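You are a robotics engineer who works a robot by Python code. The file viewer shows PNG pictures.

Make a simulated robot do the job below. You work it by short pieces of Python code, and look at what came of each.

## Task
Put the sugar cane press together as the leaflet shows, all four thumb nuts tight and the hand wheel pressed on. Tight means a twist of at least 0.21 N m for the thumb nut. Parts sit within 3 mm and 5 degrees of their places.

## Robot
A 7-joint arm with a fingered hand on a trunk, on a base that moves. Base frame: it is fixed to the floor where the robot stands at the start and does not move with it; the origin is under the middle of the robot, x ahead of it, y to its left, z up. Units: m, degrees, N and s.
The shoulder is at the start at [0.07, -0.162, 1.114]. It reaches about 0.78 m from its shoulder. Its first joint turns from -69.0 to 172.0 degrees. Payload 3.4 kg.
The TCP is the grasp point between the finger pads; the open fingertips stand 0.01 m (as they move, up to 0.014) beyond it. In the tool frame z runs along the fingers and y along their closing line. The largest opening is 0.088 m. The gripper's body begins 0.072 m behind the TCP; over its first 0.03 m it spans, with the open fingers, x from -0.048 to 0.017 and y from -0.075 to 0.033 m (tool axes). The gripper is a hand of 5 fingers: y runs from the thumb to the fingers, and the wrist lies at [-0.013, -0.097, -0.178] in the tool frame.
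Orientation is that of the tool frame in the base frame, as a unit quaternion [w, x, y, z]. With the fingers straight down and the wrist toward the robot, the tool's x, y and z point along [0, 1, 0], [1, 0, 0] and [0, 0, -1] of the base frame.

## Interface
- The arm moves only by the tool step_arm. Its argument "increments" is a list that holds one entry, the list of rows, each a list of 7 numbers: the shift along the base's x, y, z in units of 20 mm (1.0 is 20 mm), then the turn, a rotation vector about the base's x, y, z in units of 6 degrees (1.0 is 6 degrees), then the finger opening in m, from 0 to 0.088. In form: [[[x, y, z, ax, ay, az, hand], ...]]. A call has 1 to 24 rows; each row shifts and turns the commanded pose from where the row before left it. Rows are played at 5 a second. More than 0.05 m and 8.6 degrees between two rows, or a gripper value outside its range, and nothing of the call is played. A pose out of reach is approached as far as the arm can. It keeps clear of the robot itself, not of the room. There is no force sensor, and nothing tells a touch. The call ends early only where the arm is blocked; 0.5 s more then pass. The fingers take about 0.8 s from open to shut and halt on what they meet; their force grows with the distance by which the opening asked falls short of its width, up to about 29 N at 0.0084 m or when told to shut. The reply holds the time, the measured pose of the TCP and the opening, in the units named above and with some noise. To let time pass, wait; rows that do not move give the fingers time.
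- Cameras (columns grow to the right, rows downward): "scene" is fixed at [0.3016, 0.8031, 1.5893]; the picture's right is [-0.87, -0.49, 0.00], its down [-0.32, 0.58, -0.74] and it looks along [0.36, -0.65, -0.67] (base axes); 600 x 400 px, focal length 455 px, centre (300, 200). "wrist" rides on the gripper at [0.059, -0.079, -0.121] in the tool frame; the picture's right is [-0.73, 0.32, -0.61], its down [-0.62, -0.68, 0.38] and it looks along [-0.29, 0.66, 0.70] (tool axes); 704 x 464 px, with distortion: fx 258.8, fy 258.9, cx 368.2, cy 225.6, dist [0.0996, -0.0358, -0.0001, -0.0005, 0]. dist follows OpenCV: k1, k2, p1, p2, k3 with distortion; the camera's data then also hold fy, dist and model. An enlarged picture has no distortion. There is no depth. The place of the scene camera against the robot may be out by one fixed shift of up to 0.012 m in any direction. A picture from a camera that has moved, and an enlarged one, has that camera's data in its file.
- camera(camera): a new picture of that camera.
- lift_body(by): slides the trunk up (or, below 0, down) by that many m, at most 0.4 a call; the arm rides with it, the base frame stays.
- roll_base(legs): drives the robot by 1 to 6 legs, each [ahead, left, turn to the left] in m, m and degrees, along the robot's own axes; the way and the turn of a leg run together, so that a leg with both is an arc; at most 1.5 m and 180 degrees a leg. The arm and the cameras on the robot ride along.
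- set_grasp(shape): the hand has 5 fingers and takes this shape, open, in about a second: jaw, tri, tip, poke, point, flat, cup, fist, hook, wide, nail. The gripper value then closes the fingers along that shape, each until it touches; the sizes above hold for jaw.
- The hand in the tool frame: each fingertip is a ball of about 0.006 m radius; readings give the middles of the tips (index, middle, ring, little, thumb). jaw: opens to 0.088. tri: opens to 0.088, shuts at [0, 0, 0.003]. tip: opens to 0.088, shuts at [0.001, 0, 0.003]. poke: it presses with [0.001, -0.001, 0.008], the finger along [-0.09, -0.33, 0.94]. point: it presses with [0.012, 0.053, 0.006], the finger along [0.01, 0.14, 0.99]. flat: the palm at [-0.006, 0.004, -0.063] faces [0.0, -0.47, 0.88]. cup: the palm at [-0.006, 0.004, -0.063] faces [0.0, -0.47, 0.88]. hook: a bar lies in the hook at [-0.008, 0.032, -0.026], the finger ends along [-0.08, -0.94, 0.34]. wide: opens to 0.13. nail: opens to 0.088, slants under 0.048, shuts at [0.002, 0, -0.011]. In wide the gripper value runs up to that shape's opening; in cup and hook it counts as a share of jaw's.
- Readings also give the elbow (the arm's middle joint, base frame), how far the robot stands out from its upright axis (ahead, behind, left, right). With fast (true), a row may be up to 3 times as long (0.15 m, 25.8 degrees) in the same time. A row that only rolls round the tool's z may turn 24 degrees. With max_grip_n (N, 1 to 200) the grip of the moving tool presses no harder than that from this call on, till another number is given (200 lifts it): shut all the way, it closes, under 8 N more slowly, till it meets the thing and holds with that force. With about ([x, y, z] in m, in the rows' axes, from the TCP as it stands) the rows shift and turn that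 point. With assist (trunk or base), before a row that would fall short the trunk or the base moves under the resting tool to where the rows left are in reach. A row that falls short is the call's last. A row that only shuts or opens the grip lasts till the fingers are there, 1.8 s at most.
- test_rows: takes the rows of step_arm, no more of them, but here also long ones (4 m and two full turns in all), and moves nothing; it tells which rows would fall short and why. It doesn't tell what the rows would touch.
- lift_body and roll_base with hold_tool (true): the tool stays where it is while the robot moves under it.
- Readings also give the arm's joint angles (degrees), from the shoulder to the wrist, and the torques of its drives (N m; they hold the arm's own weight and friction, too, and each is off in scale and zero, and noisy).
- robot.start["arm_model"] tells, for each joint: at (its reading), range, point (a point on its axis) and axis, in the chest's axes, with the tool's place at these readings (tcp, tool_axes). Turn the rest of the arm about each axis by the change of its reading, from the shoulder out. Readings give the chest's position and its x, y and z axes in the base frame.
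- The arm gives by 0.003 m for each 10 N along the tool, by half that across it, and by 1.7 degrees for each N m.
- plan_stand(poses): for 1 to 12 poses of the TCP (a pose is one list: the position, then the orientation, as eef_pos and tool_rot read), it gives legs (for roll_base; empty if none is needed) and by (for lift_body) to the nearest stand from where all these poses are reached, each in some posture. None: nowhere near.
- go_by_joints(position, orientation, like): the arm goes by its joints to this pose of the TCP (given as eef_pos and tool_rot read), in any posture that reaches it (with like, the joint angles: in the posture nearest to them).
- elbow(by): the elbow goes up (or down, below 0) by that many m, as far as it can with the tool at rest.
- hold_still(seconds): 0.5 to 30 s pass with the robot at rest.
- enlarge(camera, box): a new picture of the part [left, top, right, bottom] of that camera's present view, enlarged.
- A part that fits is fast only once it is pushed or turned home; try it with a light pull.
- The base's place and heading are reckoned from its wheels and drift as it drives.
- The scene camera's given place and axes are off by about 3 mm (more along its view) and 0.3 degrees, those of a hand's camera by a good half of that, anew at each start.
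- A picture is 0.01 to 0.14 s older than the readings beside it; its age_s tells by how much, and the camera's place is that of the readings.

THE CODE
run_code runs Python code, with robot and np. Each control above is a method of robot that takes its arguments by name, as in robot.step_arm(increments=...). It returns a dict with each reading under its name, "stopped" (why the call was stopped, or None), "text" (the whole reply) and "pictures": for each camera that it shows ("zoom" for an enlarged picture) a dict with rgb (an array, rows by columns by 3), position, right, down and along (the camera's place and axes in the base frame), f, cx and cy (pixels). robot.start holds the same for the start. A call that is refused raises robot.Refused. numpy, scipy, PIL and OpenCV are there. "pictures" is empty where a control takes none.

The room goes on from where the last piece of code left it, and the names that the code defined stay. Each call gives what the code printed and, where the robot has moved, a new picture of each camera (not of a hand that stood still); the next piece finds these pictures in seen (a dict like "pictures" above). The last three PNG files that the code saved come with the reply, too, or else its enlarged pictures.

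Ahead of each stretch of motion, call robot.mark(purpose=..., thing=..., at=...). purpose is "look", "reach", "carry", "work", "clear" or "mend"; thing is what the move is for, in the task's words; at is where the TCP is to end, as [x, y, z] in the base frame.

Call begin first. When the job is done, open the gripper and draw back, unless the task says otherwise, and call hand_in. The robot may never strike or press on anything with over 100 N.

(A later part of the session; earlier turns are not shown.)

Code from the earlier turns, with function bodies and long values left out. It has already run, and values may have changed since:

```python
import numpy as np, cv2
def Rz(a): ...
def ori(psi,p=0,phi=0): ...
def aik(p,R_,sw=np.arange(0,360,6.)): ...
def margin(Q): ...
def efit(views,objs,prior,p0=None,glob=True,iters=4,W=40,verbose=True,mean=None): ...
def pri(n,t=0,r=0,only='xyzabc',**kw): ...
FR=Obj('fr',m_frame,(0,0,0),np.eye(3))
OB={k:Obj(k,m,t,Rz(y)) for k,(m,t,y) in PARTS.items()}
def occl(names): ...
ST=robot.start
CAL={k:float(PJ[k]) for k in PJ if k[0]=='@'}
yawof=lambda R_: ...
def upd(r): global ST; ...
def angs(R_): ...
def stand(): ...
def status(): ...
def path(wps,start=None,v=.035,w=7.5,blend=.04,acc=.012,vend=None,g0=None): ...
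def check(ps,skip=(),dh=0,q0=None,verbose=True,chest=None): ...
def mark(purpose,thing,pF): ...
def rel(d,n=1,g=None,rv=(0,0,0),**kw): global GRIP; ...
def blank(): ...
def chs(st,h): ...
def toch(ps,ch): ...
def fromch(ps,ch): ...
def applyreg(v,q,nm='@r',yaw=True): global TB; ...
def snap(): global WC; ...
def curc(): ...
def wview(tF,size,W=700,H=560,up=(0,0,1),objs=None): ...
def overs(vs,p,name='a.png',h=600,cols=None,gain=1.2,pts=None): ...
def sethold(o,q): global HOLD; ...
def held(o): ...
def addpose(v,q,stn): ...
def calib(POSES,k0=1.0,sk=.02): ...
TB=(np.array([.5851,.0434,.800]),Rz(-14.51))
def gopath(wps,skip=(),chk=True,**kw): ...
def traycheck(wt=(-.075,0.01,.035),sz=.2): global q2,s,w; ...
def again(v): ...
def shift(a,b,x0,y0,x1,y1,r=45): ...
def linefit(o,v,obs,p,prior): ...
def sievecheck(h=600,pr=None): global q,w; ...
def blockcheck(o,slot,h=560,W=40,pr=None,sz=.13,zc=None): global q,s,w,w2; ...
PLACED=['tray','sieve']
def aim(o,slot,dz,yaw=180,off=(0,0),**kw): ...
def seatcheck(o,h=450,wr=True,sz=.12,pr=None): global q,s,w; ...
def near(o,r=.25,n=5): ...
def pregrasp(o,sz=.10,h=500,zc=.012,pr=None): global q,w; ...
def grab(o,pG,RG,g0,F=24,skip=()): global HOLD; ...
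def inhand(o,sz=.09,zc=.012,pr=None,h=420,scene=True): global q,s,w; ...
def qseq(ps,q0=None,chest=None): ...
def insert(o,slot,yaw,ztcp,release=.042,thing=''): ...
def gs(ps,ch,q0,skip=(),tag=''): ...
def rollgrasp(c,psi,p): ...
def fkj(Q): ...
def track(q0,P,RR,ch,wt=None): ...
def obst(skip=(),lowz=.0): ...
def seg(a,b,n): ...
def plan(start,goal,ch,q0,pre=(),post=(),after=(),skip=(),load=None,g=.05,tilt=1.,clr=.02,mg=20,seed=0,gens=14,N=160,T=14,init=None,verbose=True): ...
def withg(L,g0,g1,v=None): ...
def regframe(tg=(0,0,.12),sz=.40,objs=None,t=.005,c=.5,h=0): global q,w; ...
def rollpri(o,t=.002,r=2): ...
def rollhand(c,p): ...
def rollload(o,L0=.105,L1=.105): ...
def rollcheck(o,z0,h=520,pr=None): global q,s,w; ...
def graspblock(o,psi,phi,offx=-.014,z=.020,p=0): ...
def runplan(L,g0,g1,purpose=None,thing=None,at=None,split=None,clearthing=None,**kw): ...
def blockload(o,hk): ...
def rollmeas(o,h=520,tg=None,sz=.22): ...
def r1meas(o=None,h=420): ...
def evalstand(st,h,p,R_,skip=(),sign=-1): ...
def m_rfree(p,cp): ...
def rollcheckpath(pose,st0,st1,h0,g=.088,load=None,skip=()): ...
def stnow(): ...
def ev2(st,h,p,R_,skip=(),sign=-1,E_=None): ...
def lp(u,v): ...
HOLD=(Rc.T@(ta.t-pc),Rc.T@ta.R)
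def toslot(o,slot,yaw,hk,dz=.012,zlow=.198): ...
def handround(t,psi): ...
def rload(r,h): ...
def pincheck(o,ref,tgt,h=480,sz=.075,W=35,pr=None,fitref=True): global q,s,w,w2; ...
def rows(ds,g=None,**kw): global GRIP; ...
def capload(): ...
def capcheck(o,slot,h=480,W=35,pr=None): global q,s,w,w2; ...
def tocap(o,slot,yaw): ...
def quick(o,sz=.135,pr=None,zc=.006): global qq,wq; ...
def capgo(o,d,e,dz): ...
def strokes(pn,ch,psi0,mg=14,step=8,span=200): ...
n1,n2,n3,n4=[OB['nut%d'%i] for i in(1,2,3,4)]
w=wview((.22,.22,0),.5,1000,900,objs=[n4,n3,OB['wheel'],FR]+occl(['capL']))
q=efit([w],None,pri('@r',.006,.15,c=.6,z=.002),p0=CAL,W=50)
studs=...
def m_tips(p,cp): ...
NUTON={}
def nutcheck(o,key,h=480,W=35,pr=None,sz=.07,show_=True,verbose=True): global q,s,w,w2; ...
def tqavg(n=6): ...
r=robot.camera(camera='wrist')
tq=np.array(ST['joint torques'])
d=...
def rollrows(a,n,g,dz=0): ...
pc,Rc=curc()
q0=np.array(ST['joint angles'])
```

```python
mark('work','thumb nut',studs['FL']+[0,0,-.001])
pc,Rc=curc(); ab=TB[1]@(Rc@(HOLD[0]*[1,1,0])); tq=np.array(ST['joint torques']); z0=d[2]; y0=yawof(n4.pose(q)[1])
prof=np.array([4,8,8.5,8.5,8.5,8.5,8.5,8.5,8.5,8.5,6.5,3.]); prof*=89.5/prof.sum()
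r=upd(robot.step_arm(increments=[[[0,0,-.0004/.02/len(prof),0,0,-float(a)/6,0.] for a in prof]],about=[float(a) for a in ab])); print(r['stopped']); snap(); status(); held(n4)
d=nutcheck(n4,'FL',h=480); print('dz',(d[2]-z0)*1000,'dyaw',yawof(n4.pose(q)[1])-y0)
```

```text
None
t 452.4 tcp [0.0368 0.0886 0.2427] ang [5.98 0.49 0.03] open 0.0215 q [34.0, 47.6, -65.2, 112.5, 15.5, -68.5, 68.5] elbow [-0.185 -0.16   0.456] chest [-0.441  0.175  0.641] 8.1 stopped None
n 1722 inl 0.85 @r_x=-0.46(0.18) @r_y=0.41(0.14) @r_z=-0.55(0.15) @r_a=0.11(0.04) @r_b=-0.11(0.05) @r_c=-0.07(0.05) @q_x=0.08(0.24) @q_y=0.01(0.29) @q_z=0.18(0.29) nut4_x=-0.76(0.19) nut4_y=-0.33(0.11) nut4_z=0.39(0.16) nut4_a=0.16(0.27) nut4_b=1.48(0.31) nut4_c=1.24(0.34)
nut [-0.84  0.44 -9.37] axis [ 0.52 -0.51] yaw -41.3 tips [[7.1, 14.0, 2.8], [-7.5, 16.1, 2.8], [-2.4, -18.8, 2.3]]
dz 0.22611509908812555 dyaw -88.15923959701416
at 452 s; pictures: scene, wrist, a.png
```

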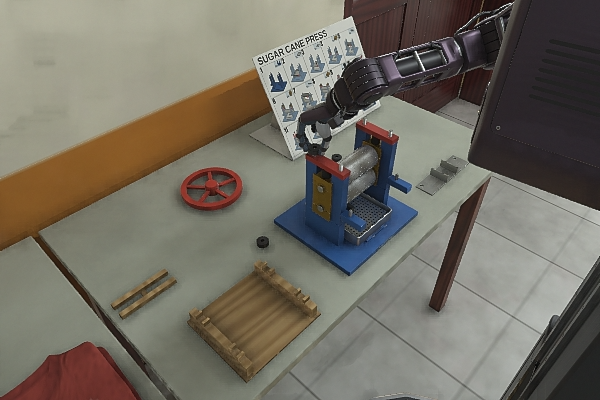

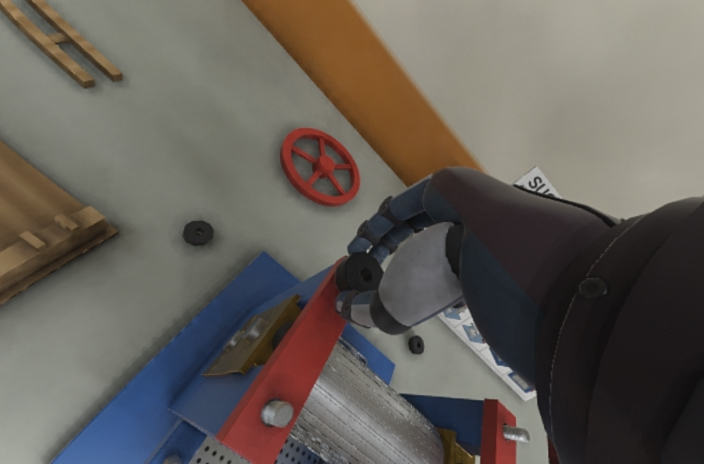

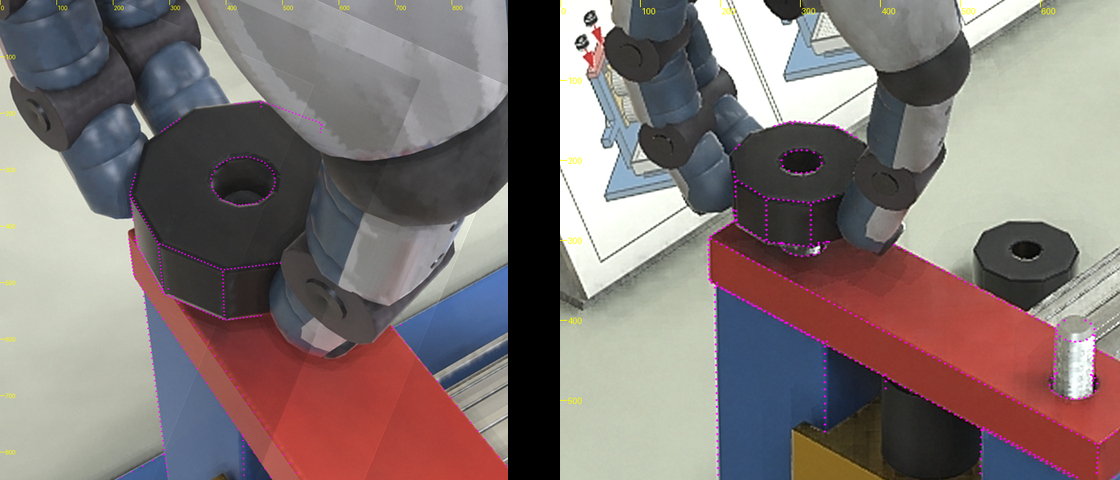

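```python
applyreg(w,q); n4.t,n4.R=n4.pose(q); NUTON['FL']='nut4'
pc,Rc=curc(); tgtp=studs['FL']+[0,0,d[2]+.0138]; dd=tgtp-pc; print(dd)
def prof_(a,mx=22):
    n=int(np.ceil(abs(a)/mx))+1; p=np.ones(n); p[0]=p[-1]=.5; return p*a/p.sum()
R=[(0,0,0,0,0,0,.042)]+[(*(dd*x/108),0,0,x,.042) for x in prof_(108.,8.5)]
tq=np.array(ST['joint torques']); rows(R); status(); d=nutcheck(n4,'FL',h=480); pc,Rc=curc(); print(pc-studs['FL'],angs(Rc))
```

```text
reg: tcp moved [-0.3  0.5 -0.5] tilt 0.11 -0.11 yaw -0.07
[ 0.0003 -0.0032  0.0005]
t 456.8 tcp [0.0361 0.0861 0.2386] ang [113.89   0.24   0.09] open 0.0425 q [58.5, 43.5, -82.8, 73.9, 111.8, -64.2, -89.9] elbow [-0.115 -0.129  0.516] chest [-0.44   0.177  0.641] 8.0 stopped None
n 1491 inl 0.87 @r_x=0.62(0.27) @r_y=-0.30(0.23) @r_z=0.03(0.19) @r_a=-0.05(0.08) @r_b=0.13(0.06) @r_c=0.05(0.09) @q_x=0.09(0.24) @q_y=0.06(0.30) @q_z=0.24(0.30) nut4_x=0.78(0.08) nut4_y=-0.62(0.10) nut4_z=-0.48(0.11) nut4_a=0.97(0.24) nut4_b=-0.90(0.24) nut4_c=1.01(0.24)
nut [-0.06 -0.18 -9.85] axis [-0.36 -1.48] yaw -40.3 tips [[6.9, 27.1, 2.7], [-7.8, 26.3, 3.7], [-0.2, -28.1, 1.7]]
[0.0015 0.0006 0.002 ] [113.83   0.25  -0.01]
at 457 s; pictures: scene, wrist, a.png
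```

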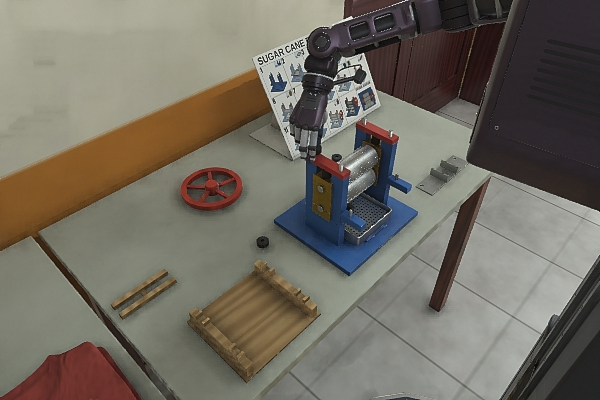

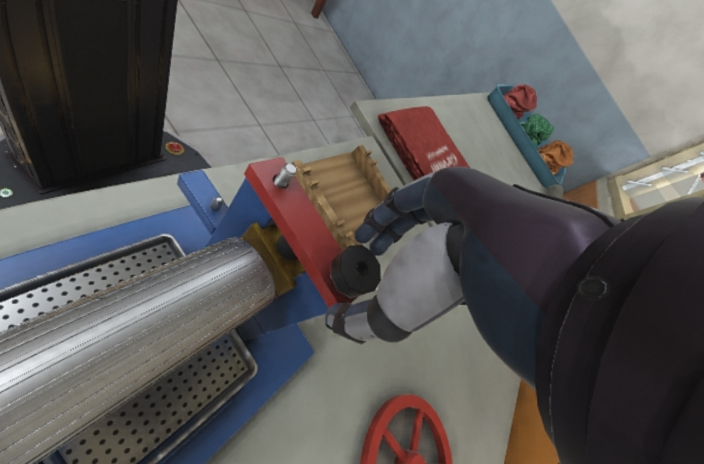

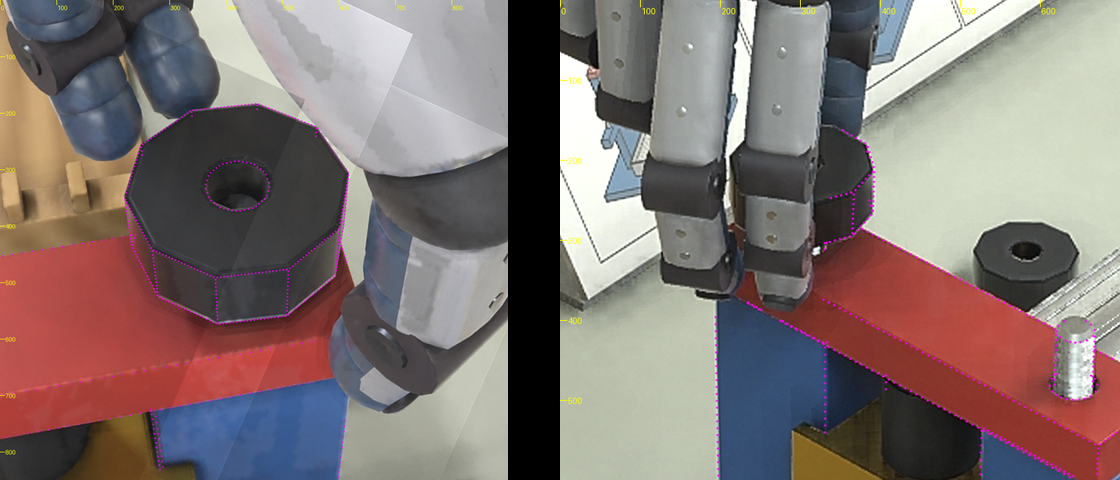

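```python
applyreg(w,q); n4.t,n4.R=n4.pose(q); NLOG=[(0,d[2])]
def stroke(o,key,a=108.,F=9,pre=(0,0,0),press=.001,adv=.0004,mx=15,g=.042,back=True):
    R=[(*pre,0,0,0,g)] if np.abs(pre).max()>0 else []
    R=[(0,0,0,0,0,0,0.)]; p=prof_(-a,mx)
    R+=[(0,0,-press-adv,0,0,p[0],0.)]+[(0,0,0,0,0,x,0.) for x in p[1:]]
    rows(R,max_grip_n=F); e=dict(tips=np.array(ST['fingertips'])[[0,1,4]],tq=np.array(ST['joint torques']),pose=curc())
    o.R=Rz(-a)@o.R; o.t=o.t-[0,0,adv]
    if back: unwind(a,press,g=g,mx=mx)
    return e
def unwind(a,up,g=.042,mx=15,dxy=(0,0)):
    p=prof_(a,mx); rows([(0,0,0,0,0,0,g),(dxy[0],dxy[1],up,0,0,p[0],g)]+[(0,0,0,0,0,x,g) for x in p[1:]])
for i in range(2):
    e=stroke(n4,'FL',press=.001); print(ST['time_s'],(e['tips']*1000).round(1).tolist(),e['tq'],((e['pose'][0]-studs['FL'])*1000).round(1),angs(e['pose'][1]))
    y0=yawof(n4.R); d=nutcheck(n4,'FL',h=400,verbose=False); applyreg(w,q); n4.t,n4.R=n4.pose(q); NLOG.append((NLOG[-1][0]+108+y0-yawof(n4.R),d[2])); print(NLOG[-1],((curc()[0]-studs['FL'])*1000).round(1),angs(curc()[1]),ST['joint angles'])
```

```text
reg: tcp moved [ 0.3 -0.4 -0.1] tilt -0.05 0.13 yaw 0.05
463.2 [[6.5, 15.5, 2.7], [-8.4, 15.3, 2.1], [-0.7, -19.0, 2.0]] [ 8.79  1.23  4.09  4.77 -0.25  1.35  0.33] [ 0.5 -1.1  1.3] [5.82 0.2  0.13]
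nut [ -0.11  -0.28 -10.1 ] axis [-0.4  -1.42] yaw -145.5 tips [[7.3, 26.6, 3.2], [-7.8, 26.9, 4.0], [-1.0, -27.6, 2.2]]
reg: tcp moved [ 0.1 -0.5 -0.8] tilt 0.02 0.19 yaw -0.12
(105.18212278153405, np.float64(-0.010095786129475648)) [0.9 0.7 1.2] [113.74   0.36  -0.17] [59.9, 43.7, -85.7, 74.0, 113.7, -62.6, -90.6]
469.8 [[7.8, 15.9, 3.4], [-8.3, 13.1, 2.5], [-1.0, -18.8, 1.7]] [ 8.54  1.33  3.88  4.14 -0.34  1.    0.32] [-0.7 -1.9  0.2] [6.04 0.45 0.04]
nut [ -0.09  -0.26 -10.49] axis [-0.22 -1.43] yaw 113.9 tips [[7.6, 27.8, 2.9], [-6.7, 26.6, 2.5], [-0.3, -27.6, 1.8]]
reg: tcp moved [-0.8 -0.4  0.4] tilt 0.0 0.07 yaw 0.11
(205.78355437447124, np.float64(-0.010490059943518482)) [0.5 0.2 1.4] [113.86   0.13   0.09] [62.5, 43.8, -90.0, 74.3, 116.3, -60.9, -91.1]
at 470 s; pictures: scene, wrist, a.png
```

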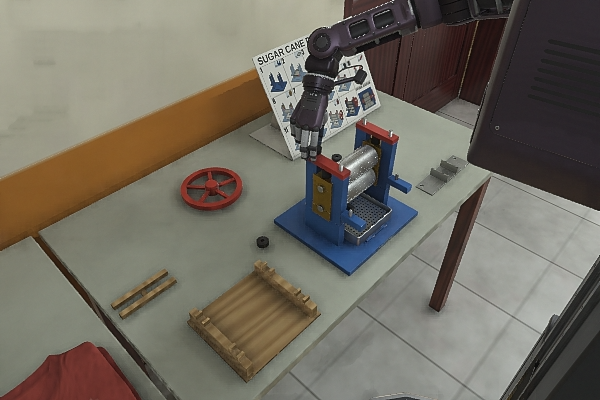

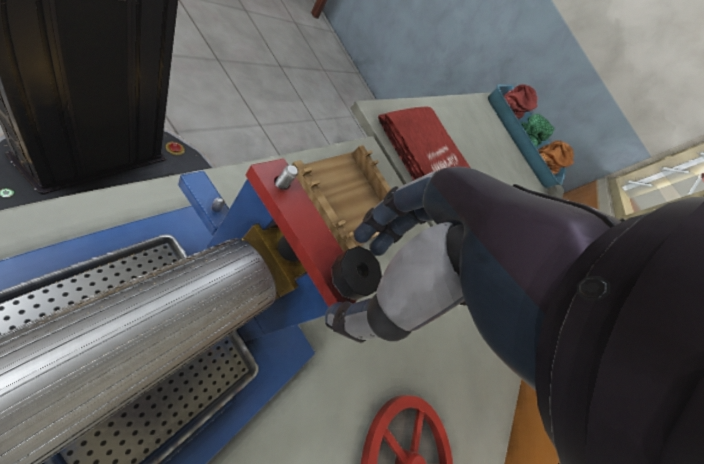

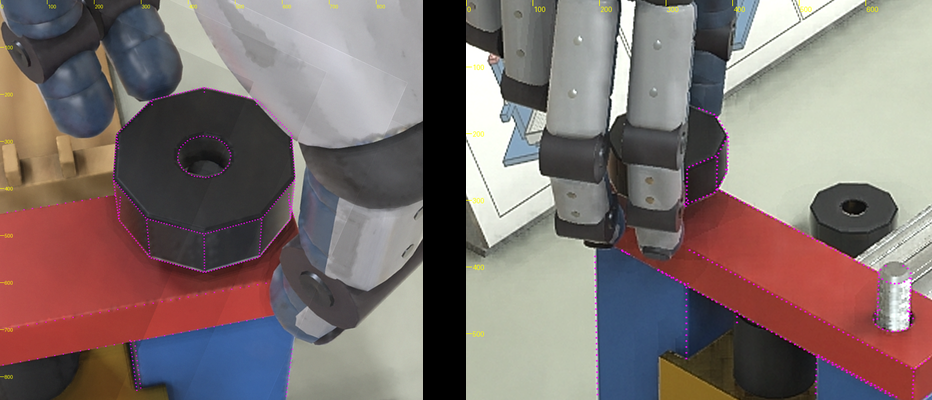

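```python
pc,Rc=curc(); q0=np.array(ST['joint angles'])
def rng_(q0,pc,Rc,ch,mg=11,step=4):
    out=[]
    for sg in(1,-1):
        n=60; RR=np.array([Rz(sg*step*(i+1))@Rc for i in range(n)]); Q,PS,ER=track(q0,np.tile(pc,(1,n,1)),RR[None],ch)
        ok=(margin(Q[0])>mg)&(Q[0,:,3]>20)&(ER[0]<.002); k=int(np.cumprod(ok).sum()); Qk=np.vstack([q0,Q[0,:k]]); out.append((sg*k*step,np.abs(np.diff(Qk,axis=0)).max()/step if k else 0,np.abs(Qk[:,5]).min()))
    return out
s_=aik(stand()[1].T@(pc-stand()[0]),stand()[1].T@Rc,np.arange(0,360,5.)); Q,el,_=s_; k=(margin(Q)>8)&(Q[:,5]<0)&(Q[:,2]<0)&(Q[:,0]<120)
for qq_,e_ in zip(Q[k],el[k]):
    o=rng_(qq_,pc,Rc,stand()); print(qq_.round(0),round(e_[2]+.64,3),o[0][0],o[1][0],'rate %.1f minq6 %.0f'%(o[1][1],o[1][2]))
blank()
```

```text
[  84.   37. -132.   73.  153.  -46. -110.] 0.596 32 0 rate 0.0 minq6 46
[  82.   39. -126.   73.  146.  -48. -106.] 0.587 28 -32 rate 1.0 minq6 19
[  79.   40. -120.   73.  140.  -50. -102.] 0.577 28 -40 rate 1.1 minq6 11
[  75.   42. -113.   73.  134.  -52.  -99.] 0.567 24 -40 rate 1.4 minq6 14
[  72.   42. -107.   73.  129.  -55.  -97.] 0.556 20 -44 rate 2.1 minq6 11
[  68.   43. -100.   73.  124.  -57.  -94.] 0.545 16 -112 rate 5.6 minq6 11
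[ 65.  43. -94.  73. 119. -60. -92.] 0.534 12 -112 rate 3.3 minq6 21
[ 61.  43. -87.  73. 114. -63. -91.] 0.523 8 -108 rate 2.7 minq6 27
[ 57.  43. -80.  73. 110. -66. -89.] 0.511 4 -108 rate 2.3 minq6 32
[ 53.  42. -73.  73. 106. -69. -88.] 0.5 0 -108 rate 2.1 minq6 36
[ 50.  42. -67.  73. 102. -72. -88.] 0.489 0 -104 rate 1.9 minq6 40
at 470 s; pictures: z.png
```

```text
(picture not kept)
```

```python
def cycle(o,key,a=108.,F=9,dz=0.,dxy=(0,0),g=.04,mx=18,press=.0005):
    p=prof_(a,mx); f=p[0] if p[0]<=8.5 else 8.5; p=np.r_[f,prof_(a-2*f,mx)[1:-1]*0+1]; n=int(np.ceil((a-16)/mx)); p=np.r_[8.,np.full(n,(a-16)/n),8.]
    R=[(0,0,0,0,0,0,0.),(0,0,-press,0,0,-p[0],0.)]+[(0,0,0,0,0,-x,0.) for x in p[1:]]
    R+=[(0,0,0,0,0,0,g),(0,0,press+dz,0,0,p[0],g)]+[(0,0,0,0,0,x,g) for x in p[1:-1]]+[(dxy[0],dxy[1],0,0,0,p[-1],g)]
    rows(R,max_grip_n=F); o.R=Rz(-a)@o.R; o.t=o.t-[0,0,a/360*.00125]
def nutmeas(o,key,show_=False):
    y0=yawof(o.R); d=nutcheck(o,key,h=400,verbose=False,show_=show_,pr=pri(o.n,.0004,.6,z=.001,c=9)); applyreg(w,q); o.t,o.R=o.pose(q); dy=(yawof(o.R)-y0+180)%360-180; o.R=Rz(yawof(o.R))
    e=curc()[0]-studs[key]; print('   t',ST['time_s'],'slip %.1f'%dy,'z %.2f'%(d[2]*1000),'tcp',(e*1000).round(1),angs(curc()[1]),ST['joint angles']); return d,dy,e
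import io,contextlib
def quiet(f,*a,**k):
    b=io.StringIO()
    with contextlib.redirect_stdout(b): r=f(*a,**k)
    L=b.getvalue().strip().split('\n'); print('\n'.join([l for l in L if l.startswith(('   t','STOP','TEST'))])); return r
e=curc()[0]-studs['FL']
for i in range(5):
    zt=max(d[2]+.012,-.0008); cycle(n4,'FL',dz=float(np.clip(zt-.0004-e[2],-.001,.001))*.7)
    d,dy,e=quiet(nutmeas,n4,'FL',show_=(i==4))
    if ST['stopped'] or ST['joint angles'][2]<-99 or abs(dy)>14: break
```

```text
t 475.4 slip 6.4 z -10.85 tcp [ 1.2 -0.4  2.1] [113.99   0.23  -0.26] [63.8, 43.9, -92.4, 74.2, 118.1, -59.8, -92.2]
   t 481.3 slip 2.5 z -11.31 tcp [1.3 0.3 1.2] [114.17   0.28   0.28] [64.6, 43.6, -93.5, 73.8, 119.1, -60.0, -92.5]
   t 486.8 slip 11.5 z -11.68 tcp [0.9 0.1 0.5] [114.     0.22  -0.09] [64.1, 43.7, -93.1, 74.1, 118.5, -59.5, -92.3]
   t 492.7 slip 8.8 z -11.89 tcp [ 1.4 -0.5  0.3] [113.85   0.31  -0.14] [65.4, 43.8, -95.4, 74.1, 120.2, -58.5, -93.0]
   t 498.7 slip 12.5 z -12.40 tcp [1.3 0.2 0.2] [114.1    0.55   0.03] [63.8, 43.6, -92.4, 73.6, 118.5, -60.2, -92.6]
at 499 s; pictures: scene, wrist, a.png
```

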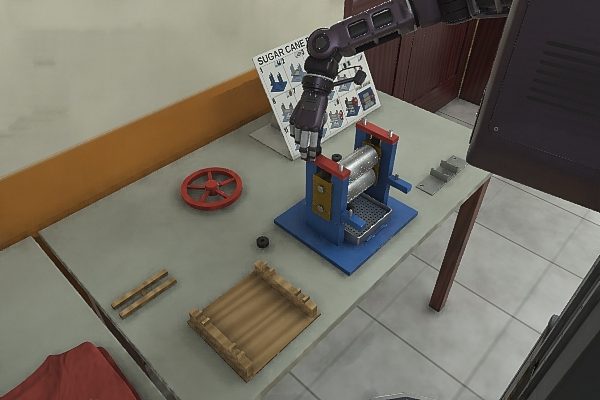

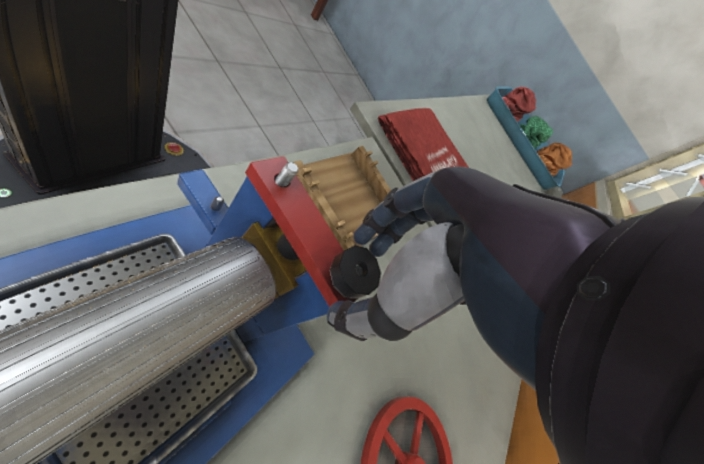

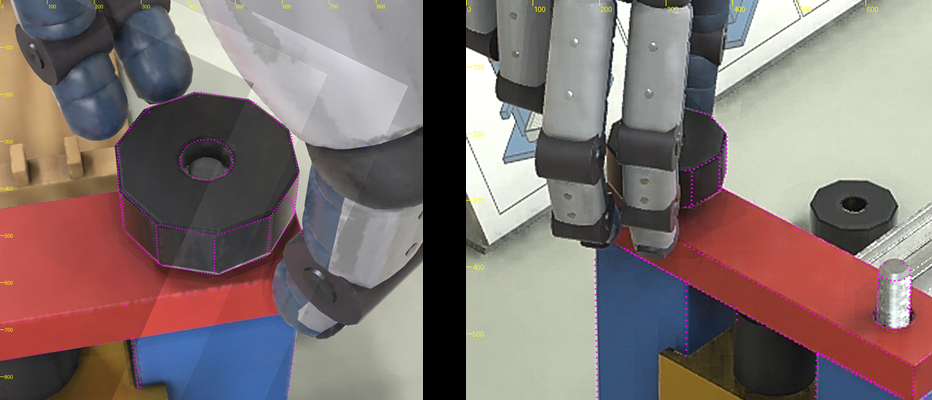

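```python
for i in range(7):
    zt=max(d[2]+.012,-.0008); cycle(n4,'FL',dz=float(np.clip(zt-.0003-e[2],-.001,.001))*.7,dxy=-(e[:2]-[.0006,.0003])*.3)
    z0=d[2]; d,dy,e=quiet(nutmeas,n4,'FL',show_=True)
    if ST['stopped'] or ST['joint angles'][2]<-100 or abs(dy)>17 or d[2]<-.0144: break
```

```text
t 504.4 slip -1.4 z -12.83 tcp [ 1.3 -0.2 -1.6] [113.71   0.16  -0.03] [64.2, 43.5, -93.7, 73.7, 118.8, -59.1, -92.5]
   t 510.1 slip 7.0 z -12.90 tcp [ 0.7  0.4 -0.8] [113.97   0.37   0.14] [64.6, 43.4, -94.1, 73.6, 119.4, -59.3, -92.7]
   t 516.2 slip 3.0 z -13.30 tcp [ 1.1  0.2 -0.8] [113.93   0.31  -0.14] [64.8, 43.7, -94.1, 74.0, 119.4, -59.2, -92.6]
   t 522.0 slip 0.7 z -13.69 tcp [ 1.   0.4 -2.1] [113.91   0.51   0.01] [64.4, 43.5, -94.0, 73.5, 119.6, -59.2, -93.1]
   t 527.8 slip 11.4 z -13.97 tcp [ 0.1 -0.3 -1. ] [113.73   0.47  -0.04] [64.0, 43.8, -93.2, 73.9, 118.9, -59.3, -92.5]
   t 533.6 slip 9.9 z -14.33 tcp [ 1.6  1.4 -1.6] [113.94   0.44  -0.05] [64.9, 43.2, -95.0, 73.3, 120.3, -58.7, -93.6]
   t 539.1 slip -14.1 z -14.43 tcp [ 0.7 -0.2 -0.1] [114.24   0.13  -0.09] [66.0, 43.5, -96.6, 73.9, 120.8, -58.2, -93.4]
at 539 s; pictures: scene, wrist, a.png
```

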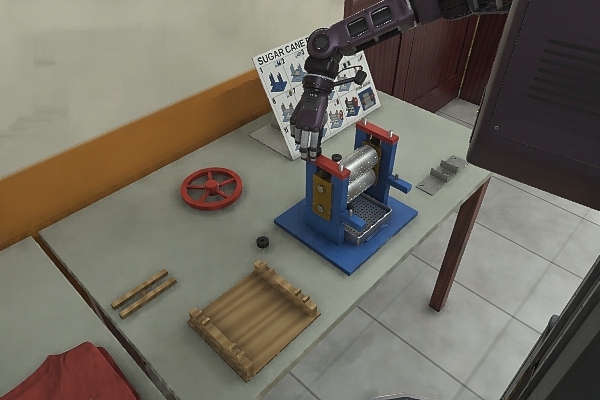

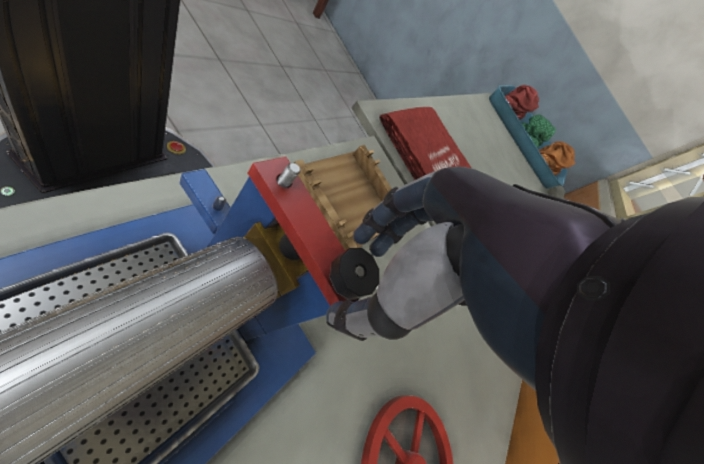

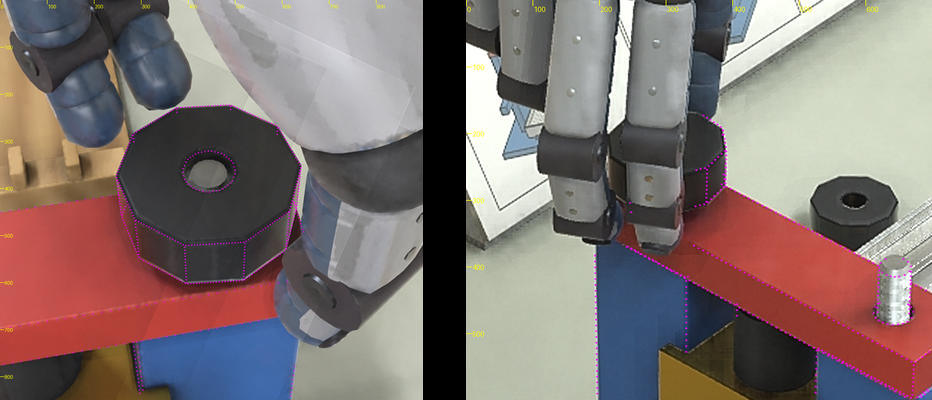

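```python
def nutyaw(o,key):
    fit=[OB[k] for k in PLACED if k[:3]=='cap']; oc=occl([k for k in PLACED if k[:3]!='cap' and k!=o.n])
    w_=wview(o.t+[0,0,.008],.07,800,760,objs=[FR,o]+fit+oc); w2_=wview((0,studs[key][1]*.6,.16),.30,900,900,objs=[FR]+fit+occl([o.n])+oc)
    q_=efit([w2_,w_],None,{**pri('@r',.002,.15,c=.4),**pri(o.n,.0003,0,'xyzc',c=7)},p0=CAL,W=35,verbose=False)
    t,R_=o.pose(q_); o.R=Rz(yawof(R_)); return yawof(R_),angs(w_['RT'])[0]+q_['@r_c'],(w_,q_)
def tstep(o,key,a,F,n=1,dz=0):
    rows([(0,0,dz/n,0,0,-a/n,0.)]*n,max_grip_n=F)
    T_=[ST['joint torques']]; yn,yh,vq=nutyaw(o,key); tp=np.array(ST['fingertips'])[[0,1,4]]*1000
    print('a %4.1f nut %.1f hand %.2f tq'%(a,yn,yh),np.array(ST['joint torques'])[4:],'tips x',tp[:,0].round(1),'y',tp[:,1].round(1),'z',tp[:,2].round(1)); return yn,yh,vq
yn,yh,vq=nutyaw(n4,'FL'); print(yn,yh,ST['joint torques'])
tstep(n4,'FL',0,16)
for i in range(3):
    n4.R=Rz(-4)@n4.R; yn,yh,vq=tstep(n4,'FL',8,16)
overs([vq[0]],vq[1],h=480,gain=1.5)
```

```text
-43.638550422173324 114.17670625527808 [11.77, 1.85, 3.13, 1.4, 0.4, 0.08, 0.14]
a  0.0 nut -45.0 hand 114.06 tq [0.64 0.12 0.16] tips x [ 7.8 -7.   0.4] y [ 17.2  17.8 -17.7] z [2.8 2.5 2.7]
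a  8.0 nut -44.8 hand 105.81 tq [0.82 0.18 0.13] tips x [ 7.8 -7.8 -2.5] y [ 17.2  16.3 -17.9] z [2.8 2.6 2.8]
a  8.0 nut -47.9 hand 97.78 tq [0.8  0.28 0.27] tips x [ 7.9 -7.9 -2. ] y [ 16.5  14.8 -16.6] z [3.6 2.4 2.2]
a  8.0 nut -51.7 hand 89.95 tq [0.76 0.27 0.3 ] tips x [ 7.9 -7.9 -2.8] y [ 16.5  14.8 -16.9] z [3.6 2.4 1.9]
at 543 s; pictures: scene, wrist, a.png
```

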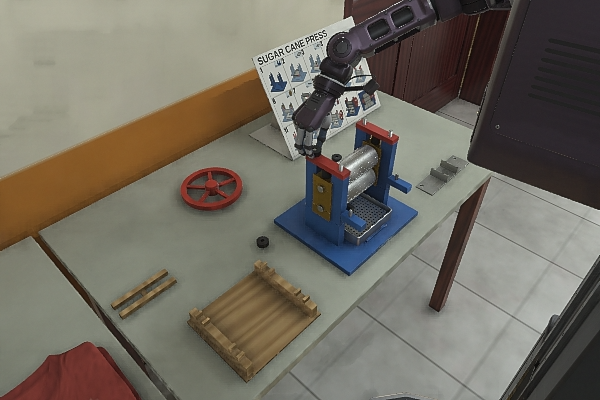

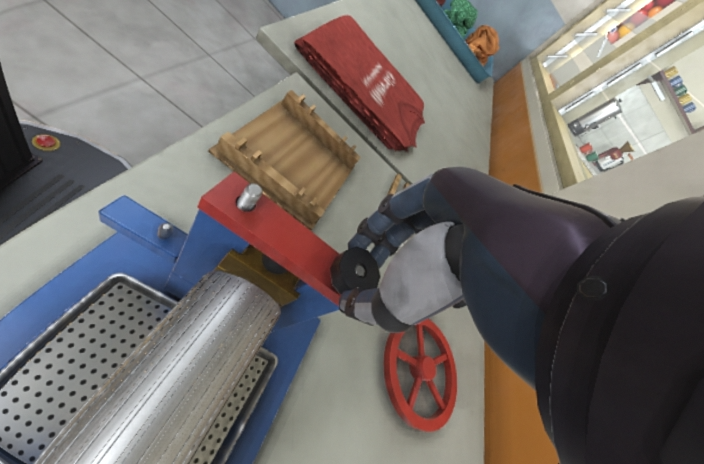

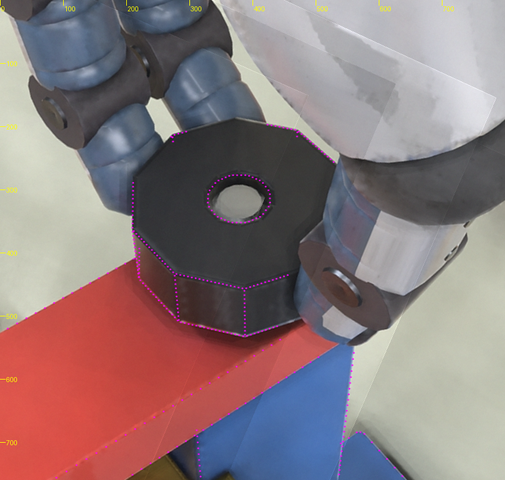

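```python
tstep(n4,'FL',0,200); hist=[]
for i in range(5):
    n4.R=Rz(-3)@n4.R; yn,yh,vq=tstep(n4,'FL',8,200); hist.append((yn,yh))
    if len(hist)>1 and abs(hist[-1][0]-hist[-2][0])<.8: break
overs([vq[0]],vq[1],h=480,gain=1.5); print(ST['joint torques'])
```

```text
a  0.0 nut -54.1 hand 89.85 tq [0.91 0.12 0.32] tips x [  6.  -11.3  -2.8] y [ 16.1  11.8 -16.9] z [2.5 1.4 1.9]
a  8.0 nut -58.1 hand 82.02 tq [ 0.91 -0.41  0.4 ] tips x [ 3.2 -7.6 -2. ] y [ 16.3  12.7 -16.7] z [3.5 3.1 2.3]
a  8.0 nut -64.9 hand 73.89 tq [0.55 0.13 0.38] tips x [ 3.2 -7.6 -3.4] y [ 16.3  12.7 -16.7] z [3.5 3.1 1.8]
a  8.0 nut -73.5 hand 66.03 tq [0.66 0.82 0.44] tips x [  1.9 -10.   -3.4] y [ 17.2  11.6 -16.7] z [3.  2.  1.8]
a  8.0 nut -77.6 hand 58.19 tq [0.59 0.58 0.41] tips x [ 2.2 -8.  -5.5] y [ 16.5  13.3 -17.1] z [2.9 2.9 2.1]
a  8.0 nut -83.0 hand 50.16 tq [0.24 0.67 0.42] tips x [ 2.2 -9.3 -5.9] y [ 16.5  12.  -17. ] z [2.9 1.6 1.9]
[8.45, 1.9, 3.77, 2.34, 0.24, 0.67, 0.42]
at 547 s; pictures: scene, wrist, a.png
```

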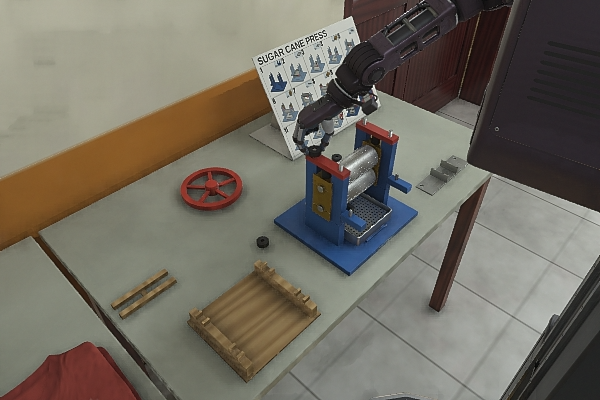

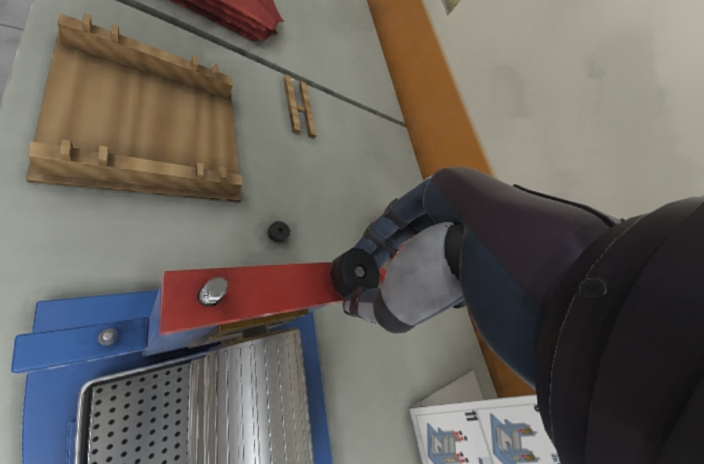

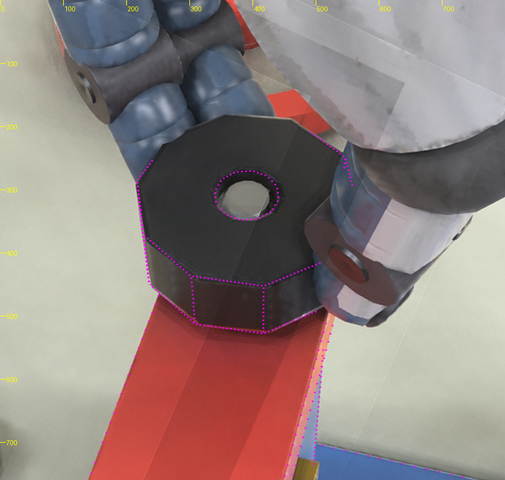

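```python
def tqs(n=4):
    T_=[]
    for i in range(n): upd(robot.hold_still(seconds=.5)); T_.append(ST['joint torques'])
    return np.array(T_)
def jac():
    c,A=stand(); p,R_,ps,ax=fkj(np.array([ST['joint angles']],float)); return np.c_[np.cross(ax[0],p[0]-ps[0])@A.T,ax[0]@A.T]
Ta=tqs(4); snap(); ya=nutyaw(n4,'FL')[:2]; ta_=np.array(ST['fingertips'])[[0,1,4]]
rel([0,0,0],1,g=.042); Tb=tqs(4); snap(); yb=nutyaw(n4,'FL')[:2]
print(Ta,'\n',Tb); dT=Ta.mean(0)-Tb.mean(0); print(dT.round(3),ya,yb); J=jac(); print(J.round(3))
sg=np.array([.4,.4,.25,.25,.06,.06,.03]); Wr=np.linalg.lstsq(np.vstack([J/sg[:,None],np.diag([1/10,1/10,1/10,1/.08,1/.08,1/10])]),np.r_[dT/sg,np.zeros(6)],rcond=None)[0]; print(Wr.round(3))
d,dy,e=nutmeas(n4,'FL',show_=True)
```

```text
[[ 8.04  1.12  3.3   2.32  0.38  0.74  0.38]
 [ 8.43  1.42  3.21  2.58  0.41  0.7   0.37]
 [ 8.42  1.55  3.36  2.51  0.39  0.69  0.38]
 [ 7.03 -0.58  2.98  3.97  0.64  1.15  0.42]] 
 [[ 9.39  2.65  3.68  1.67  0.01  0.49  0.11]
 [ 9.49  2.73  3.71  1.6   0.02  0.47  0.11]
 [ 9.51  2.74  3.66  1.66 -0.01  0.49  0.11]
 [ 9.4   2.69  3.66  1.65  0.02  0.49  0.11]]
[-1.467 -1.825 -0.465  1.2    0.445  0.335  0.277] (-84.72319636531063, np.float64(49.82683098337728)) (-84.92469833125459, np.float64(49.81370749339725))
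[[ 0.397  0.056  0.39   0.14  -0.99  -0.001]
 [ 0.076 -0.515 -0.002 -0.409 -0.057 -0.911]
 [ 0.312  0.161  0.323  0.626 -0.743 -0.235]
 [-0.284  0.315  0.113  0.555  0.213  0.804]
 [-0.1    0.045 -0.009  0.394  0.784 -0.48 ]
 [ 0.03   0.177  0.091  0.916 -0.294  0.273]
 [-0.016  0.027  0.008  0.386  0.462 -0.799]]
[-1.602  3.664 -2.186 -0.004  0.    -0.216]
nut [ -0.34  -0.04 -14.54] axis [ 0.07 -0.44] yaw -84.9 tips [[7.4, 26.7, 3.1], [-7.1, 27.5, 2.6], [-0.4, -27.7, 1.9]]
reg: tcp moved [-0.6 -0.1 -1.9] tilt 0.06 0.09 yaw -0.17
   t 552.5 slip 0.0 z -14.54 tcp [-0.2 -0.  -0.7] [49.85  0.02  0.28] [65.6, 55.5, -103.7, 102.9, 48.3, -26.2, 27.1]
at 552 s; pictures: scene, wrist, a.png
```

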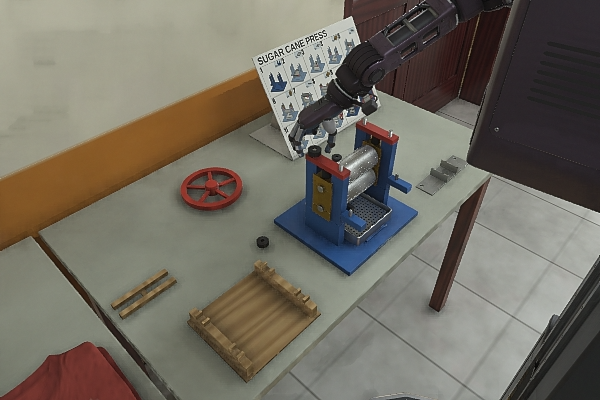

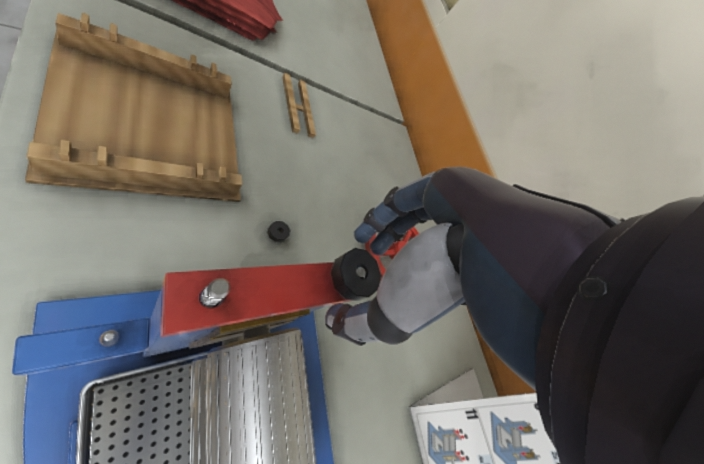

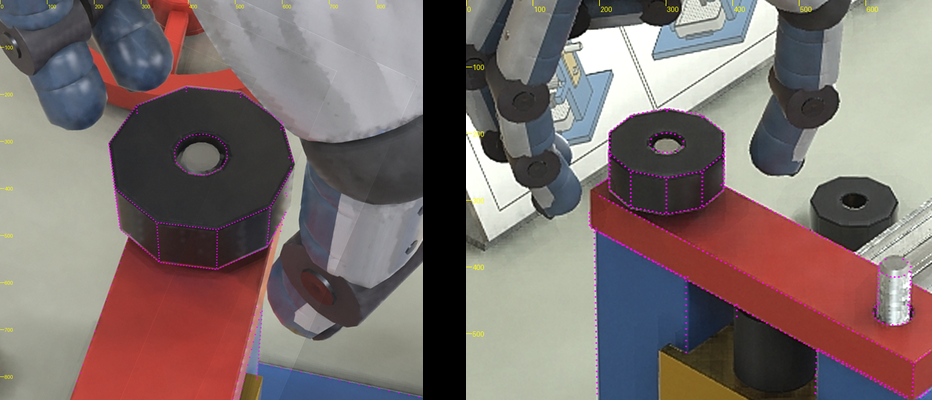

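```python
def wrench(dT,J):
    sg=np.array([.3,.3,.2,.2,.05,.05,.02]); W_=np.linalg.lstsq(np.vstack([J/sg[:,None],np.diag([1/10,1/10,1/10,1/.06,1/.06,1/10])]),np.r_[dT/sg,np.zeros(6)],rcond=None)[0]; return W_,dT-J@W_
for a in Ta: print(*[x.round(3) for x in wrench(a-Tb.mean(0),J)])
def tighten(o,key,a,F=200,guess=.7):
    y0=yawof(o.R); n=int(np.ceil(a/8.)); rows([(0,0,0,0,0,0,0.)]+[(0,0,0,0,0,-a/n,0.)]*n,max_grip_n=F); Ta=[ST['joint torques']]; tp=np.array(ST['fingertips'])[[0,1,4]]*1000
    upd(robot.hold_still(seconds=.5)); Ta.append(ST['joint torques']); snap(); o.R=Rz(-a*guess)@o.R; yn,yh,vq=nutyaw(o,key)
    rel([0,0,0],1,g=.042); Tb=np.array(ST['joint torques']); J=jac(); snap()
    for x in Ta: print('wrench',*[v.round(3) for v in wrench(np.array(x)-Tb,J)])
    print('nut turned %.1f (mod 36)'%((y0-yn+180)%360-180),'tips',tp.round(1).tolist()); return vq
vq=tighten(n4,'FL',40); overs([vq[0]],vq[1],h=400,gain=1.5); status()
```

```text
[-0.556  3.436 -2.967  0.002  0.005 -0.239] [-0.217  0.007  0.15  -0.043  0.015 -0.002 -0.002]
[-1.631  2.558 -1.337 -0.003  0.003 -0.22 ] [ 0.012 -0.045  0.016 -0.007  0.004 -0.004 -0.001]
[-1.47   2.428 -1.187 -0.003  0.    -0.24 ] [-0.116 -0.012  0.081  0.01   0.    -0.005 -0.   ]
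[-2.708  6.314 -3.429 -0.009 -0.009 -0.162] [-0.366  0.018  0.203  0.087 -0.02  -0.012  0.002]
wrench [ 0.067 -6.668  2.765  0.004 -0.054 -0.292] [-0.634  0.199 -0.029  0.231 -0.064  0.003  0.005]
wrench [ 0.428 -6.505  2.665  0.025 -0.016 -0.279] [-0.213  0.357 -0.03   0.066 -0.018  0.023  0.003]
nut turned 35.0 (mod 36) tips [[7.9, 10.6, 3.1], [-4.5, 16.4, 2.8], [-5.7, -18.2, 1.1]]
t 557.2 tcp [0.0349 0.0854 0.2346] ang [9.84 0.16 0.17] open 0.0423 q [47.2, 51.5, -82.8, 112.2, 17.8, -61.7, 75.5] elbow [-0.163 -0.17   0.492] chest [-0.442  0.176  0.636] 7.9 stopped None
at 557 s; pictures: scene, wrist, a.png
```

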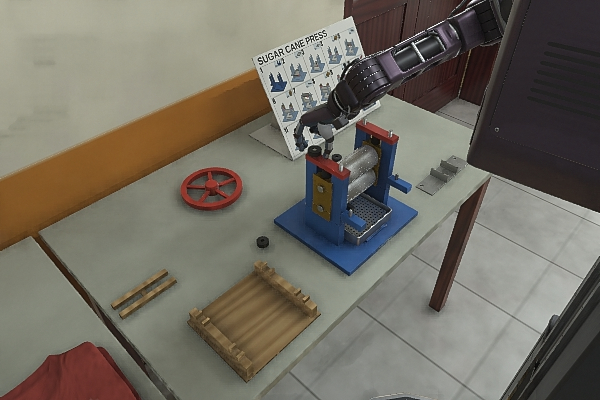

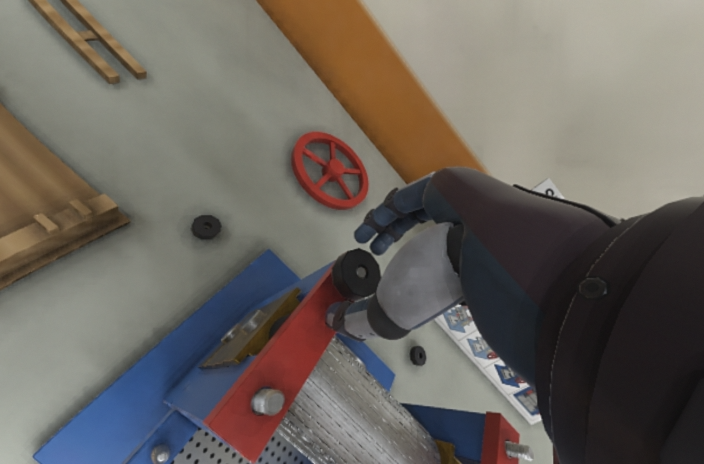

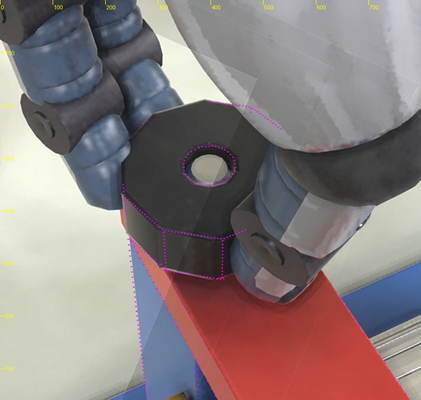

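```python
d,dy,e=quiet(nutmeas,n4,'FL'); PLACED.append('nut4')
q0=np.array(ST['joint angles']); pc,Rc=curc(); ch0=stand(); ny=yawof(n3.R); print([round(ny+18+36*k,1) for k in range(-4,4)])
for psi in [a for a in [ny+18+36*k for k in range(-8,8)] if -20<a<80]:
    RG=ori(psi,1.5,0); pG=n3.t+[0,0,.0138]; pS=studs['NL']+[0,0,.02]
    aft=[([(pG,RG),(pG+[0,0,.04],RG),(np.array([.06,.19,.2]),ori(psi*.7+28)),(np.array([-.01,.12,.28]),ori(80)),(pS,ori(97)),(pS-[0,0,.02],ori(114)),(pS-[0,0,.02],ori(10))],ch0)]
    print(round(psi),end=' '); A_=plan((pc,Rc),(pG+[0,0,.075],RG),ch0,q0,pre=[(pc+[0,0,.03],Rc)],post=[(pG,RG)],after=aft,tilt=.5,g=.044,skip=['nut3'],gens=10)
    ps=path(withg(A_[0],.042,.044),start=curc(),v=.04,w=8.2); check(ps,['nut3'])
blank()
```

```text
t 557.2 slip -15.5 z -14.15 tcp [-1.   0.5  0.1] [9.89 0.09 0.16] [47.2, 51.5, -82.8, 112.2, 17.8, -61.7, 75.5]
[-128.9, -92.9, -56.9, -20.9, 15.1, 51.1, 87.1, 123.1]
15 plan cost 5.31 len 0.26 (direct 0.22) margin 6 (step 14/37 j4) hand 0.022 arm 0.009 tilt 10 yaw 26 q [ 36.  -1. -76.  18.  -3. -14.  72.] end [ 39.  55. -83. 126.   8. -70.  81.]
rows 18 margin 16 bad [18] {'fing': (0.0051, 'table', 18), 'wrist': (0.0158, 'r21', 18), 'arm': (0.0108, 'capL0', 17), 'palm': (0.041, 'stud11', 9)} q [ 35.   2. -70.  24.  -2. -18.  67.]
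51 plan cost 5.07 len 0.51 (direct 0.22) margin 11 (step 35/36 j6) hand 0.004 arm 0.003 tilt 22 yaw 59 q [  54.    8. -132.   39.  111.    5.  -16.] end [ 38.  55. -82. 126.   8. -70.  81.]
rows 30 margin 14 bad [29, 30] {'fing': (0.0051, 'table', 30), 'wrist': (-0.0295, 'topB1', 30), 'arm': (-0.0014, 'stud-11', 28), 'palm': (0.3924, 'wallback', 12)} q [ 41.   8. -77.  26. 107. -17. -61.]
at 557 s; pictures: z.png
```

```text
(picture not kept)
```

```python
St=stnow()
for hC in(.56,.6):
  for psi,phi in((15.1,0),(15.1,-4),(-20.9,0),(-3,-3)):
    RG=ori(psi,1.5,phi); pG=n3.t+[0,0,.0138]; pS=studs['NL']+[0,0,.02]; chC=chs(St,hC); dz=.64-hC
    pre_=(pG+[0,0,.075],RG,0.); goal=fromch(toch([pre_],chC),ch0)[0]
    aft=[([pre_[:2],(pG,RG),(pG+[0,0,.03],RG)],chC),([(pG+[0,0,.03+dz],RG),(np.array([.07,.19,.22]),ori(psi*.5+35)),(np.array([0,.13,.28]),ori(80)),(pS,ori(97)),(pS-[0,0,.02],ori(114)),(pS-[0,0,.02],ori(12))],chs(St,.64))]
    print(hC,psi,phi,end=' '); A_=plan((pc,Rc),goal[:2],ch0,q0,pre=[(pc+[0,0,.03],Rc)],after=aft,tilt=.5,g=.044,skip=['nut3'],gens=8)
    ps=path([(pG,RG,.042)],start=pre_[:2]); check(ps,['nut3'],q0=A_[1],chest=chC)
blank()
```

```text
0.56 15.1 0 plan cost 2.04 len 0.26 (direct 0.16) margin 6 (step 26/37 j6) hand 0.024 arm -0.007 tilt 29 yaw 39 q [ 19.  10. -33.  81.   1. -58.  28.] end [ -2.  34. -27. 125.   8. -74.  37.]
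rows 4 margin 23 bad [] {'fing': (0.0051, 'table', 4), 'wrist': (0.0159, 'r21', 4), 'arm': (-0.0059, 'capL0', 3), 'palm': (0.1072, 'tray2', 4)} q [ 20.   5. -33.  61.  -3. -41.  29.]
0.56 15.1 -4 plan cost 1.32 len 0.24 (direct 0.16) margin 5 (step 26/37 j6) hand 0.021 arm 0.003 tilt 27 yaw 37 q [ 20.   8. -34.  81.  -3. -60.  29.] end [ -3.  34. -26. 125.   8. -74.  36.]
rows 4 margin 21 bad [] {'fing': (0.0051, 'table', 4), 'arm': (0.001, 'capL0', 3), 'wrist': (0.0276, 'r21', 4), 'palm': (0.0893, 'wall1', 2)} q [ 21.   5. -36.  60.  -8. -43.  33.]
0.56 -20.9 0 plan cost 0.69 len 0.19 (direct 0.16) margin 3 (step 13/41 j6) hand 0.023 arm 0.029 tilt 12 yaw 49 q [ 28.   8. -50.  74. -11. -78.  78.] end [ 15.  49. -53. 125.   9. -71.  61.]
rows 4 margin 3 bad [] {'fing': (0.0051, 'table', 4), 'arm': (0.0341, 'capL0', 3), 'palm': (0.0652, 'post11', 0), 'wrist': (0.0704, 'r21', 2)} q [ 27.  -0. -45.  52. -21. -60.  81.]
0.56 -3 -3 plan cost 0.59 len 0.22 (direct 0.16) margin 10 (step 38/39 j6) hand 0.024 arm 0.020 tilt 19 yaw 39 q [ 26.  11. -48.  78.  -8. -70.  59.] end [ 10.  47. -46. 125.   9. -71.  56.]
rows 4 margin 11 bad [] {'fing': (0.0051, 'table', 4), 'arm': (0.0164, 'capL0', 3), 'wrist': (0.0577, 'r21', 2), 'palm': (0.0732, 'wall1', 4)} q [ 26.   5. -47.  57. -15. -53.  64.]
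0.6 15.1 0 plan cost 1.60 len 0.30 (direct 0.19) margin 6 (step 26/37 j6) hand 0.028 arm -0.001 tilt 20 yaw 34 q [ 19.   8. -33.  72.  -1. -49.  28.] end [ -2.  35. -28. 125.   8. -74.  38.]
rows 4 margin 24 bad [] {'fing': (0.0051, 'table', 4), 'wrist': (0.0159, 'r21', 4), 'arm': (-0.0014, 'capL0', 4), 'palm': (0.1072, 'tray2', 4)} q [ 24.   1. -32.  44.  -6. -29.  31.]
0.6 15.1 -4 plan cost 1.01 len 0.24 (direct 0.19) margin 9 (step 36/37 j6) hand 0.019 arm 0.006 tilt 18 yaw 37 q [ 24.  12. -47.  71.  -2. -52.  41.] end [  7.  45. -42. 125.   9. -72.  52.]
rows 4 margin 27 bad [] {'fing': (0.0051, 'table', 4), 'wrist': (0.0276, 'r21', 4), 'arm': (0.0031, 'capL0', 4), 'palm': (0.0893, 'wall1', 2)} q [ 27.   4. -47.  43.  -9. -32.  47.]
0.6 -20.9 0 plan cost 0.57 len 0.21 (direct 0.19) margin 10 (step 13/41 j6) hand 0.020 arm 0.044 tilt 6 yaw 31 q [ 37.  10. -71.  64.  -0. -71.  94.] end [ 34.  55. -77. 125.   9. -68.  77.]
rows 4 margin 10 bad [] {'fing': (0.0051, 'table', 4), 'wrist': (0.0703, 'r21', 3), 'palm': (0.0652, 'post11', 0), 'arm': (0.0441, 'capL0', 2)} q [ 36.  -3. -69.  29.  -8. -49.  98.]
0.6 -3 -3 plan cost 0.50 len 0.21 (direct 0.19) margin 13 (step 38/39 j6) hand 0.019 arm 0.029 tilt 4 yaw 25 q [ 37.  15. -73.  68.   2. -63.  79.] end [ 34.  55. -77. 125.   9. -68.  76.]
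rows 4 margin 18 bad [] {'fing': (0.0051, 'table', 4), 'wrist': (0.0564, 'r21', 3), 'arm': (0.0225, 'capL0', 3), 'palm': (0.0732, 'wall1', 4)} q [ 35.   3. -73.  38.  -6. -44.  84.]
at 557 s; pictures: z.png
```

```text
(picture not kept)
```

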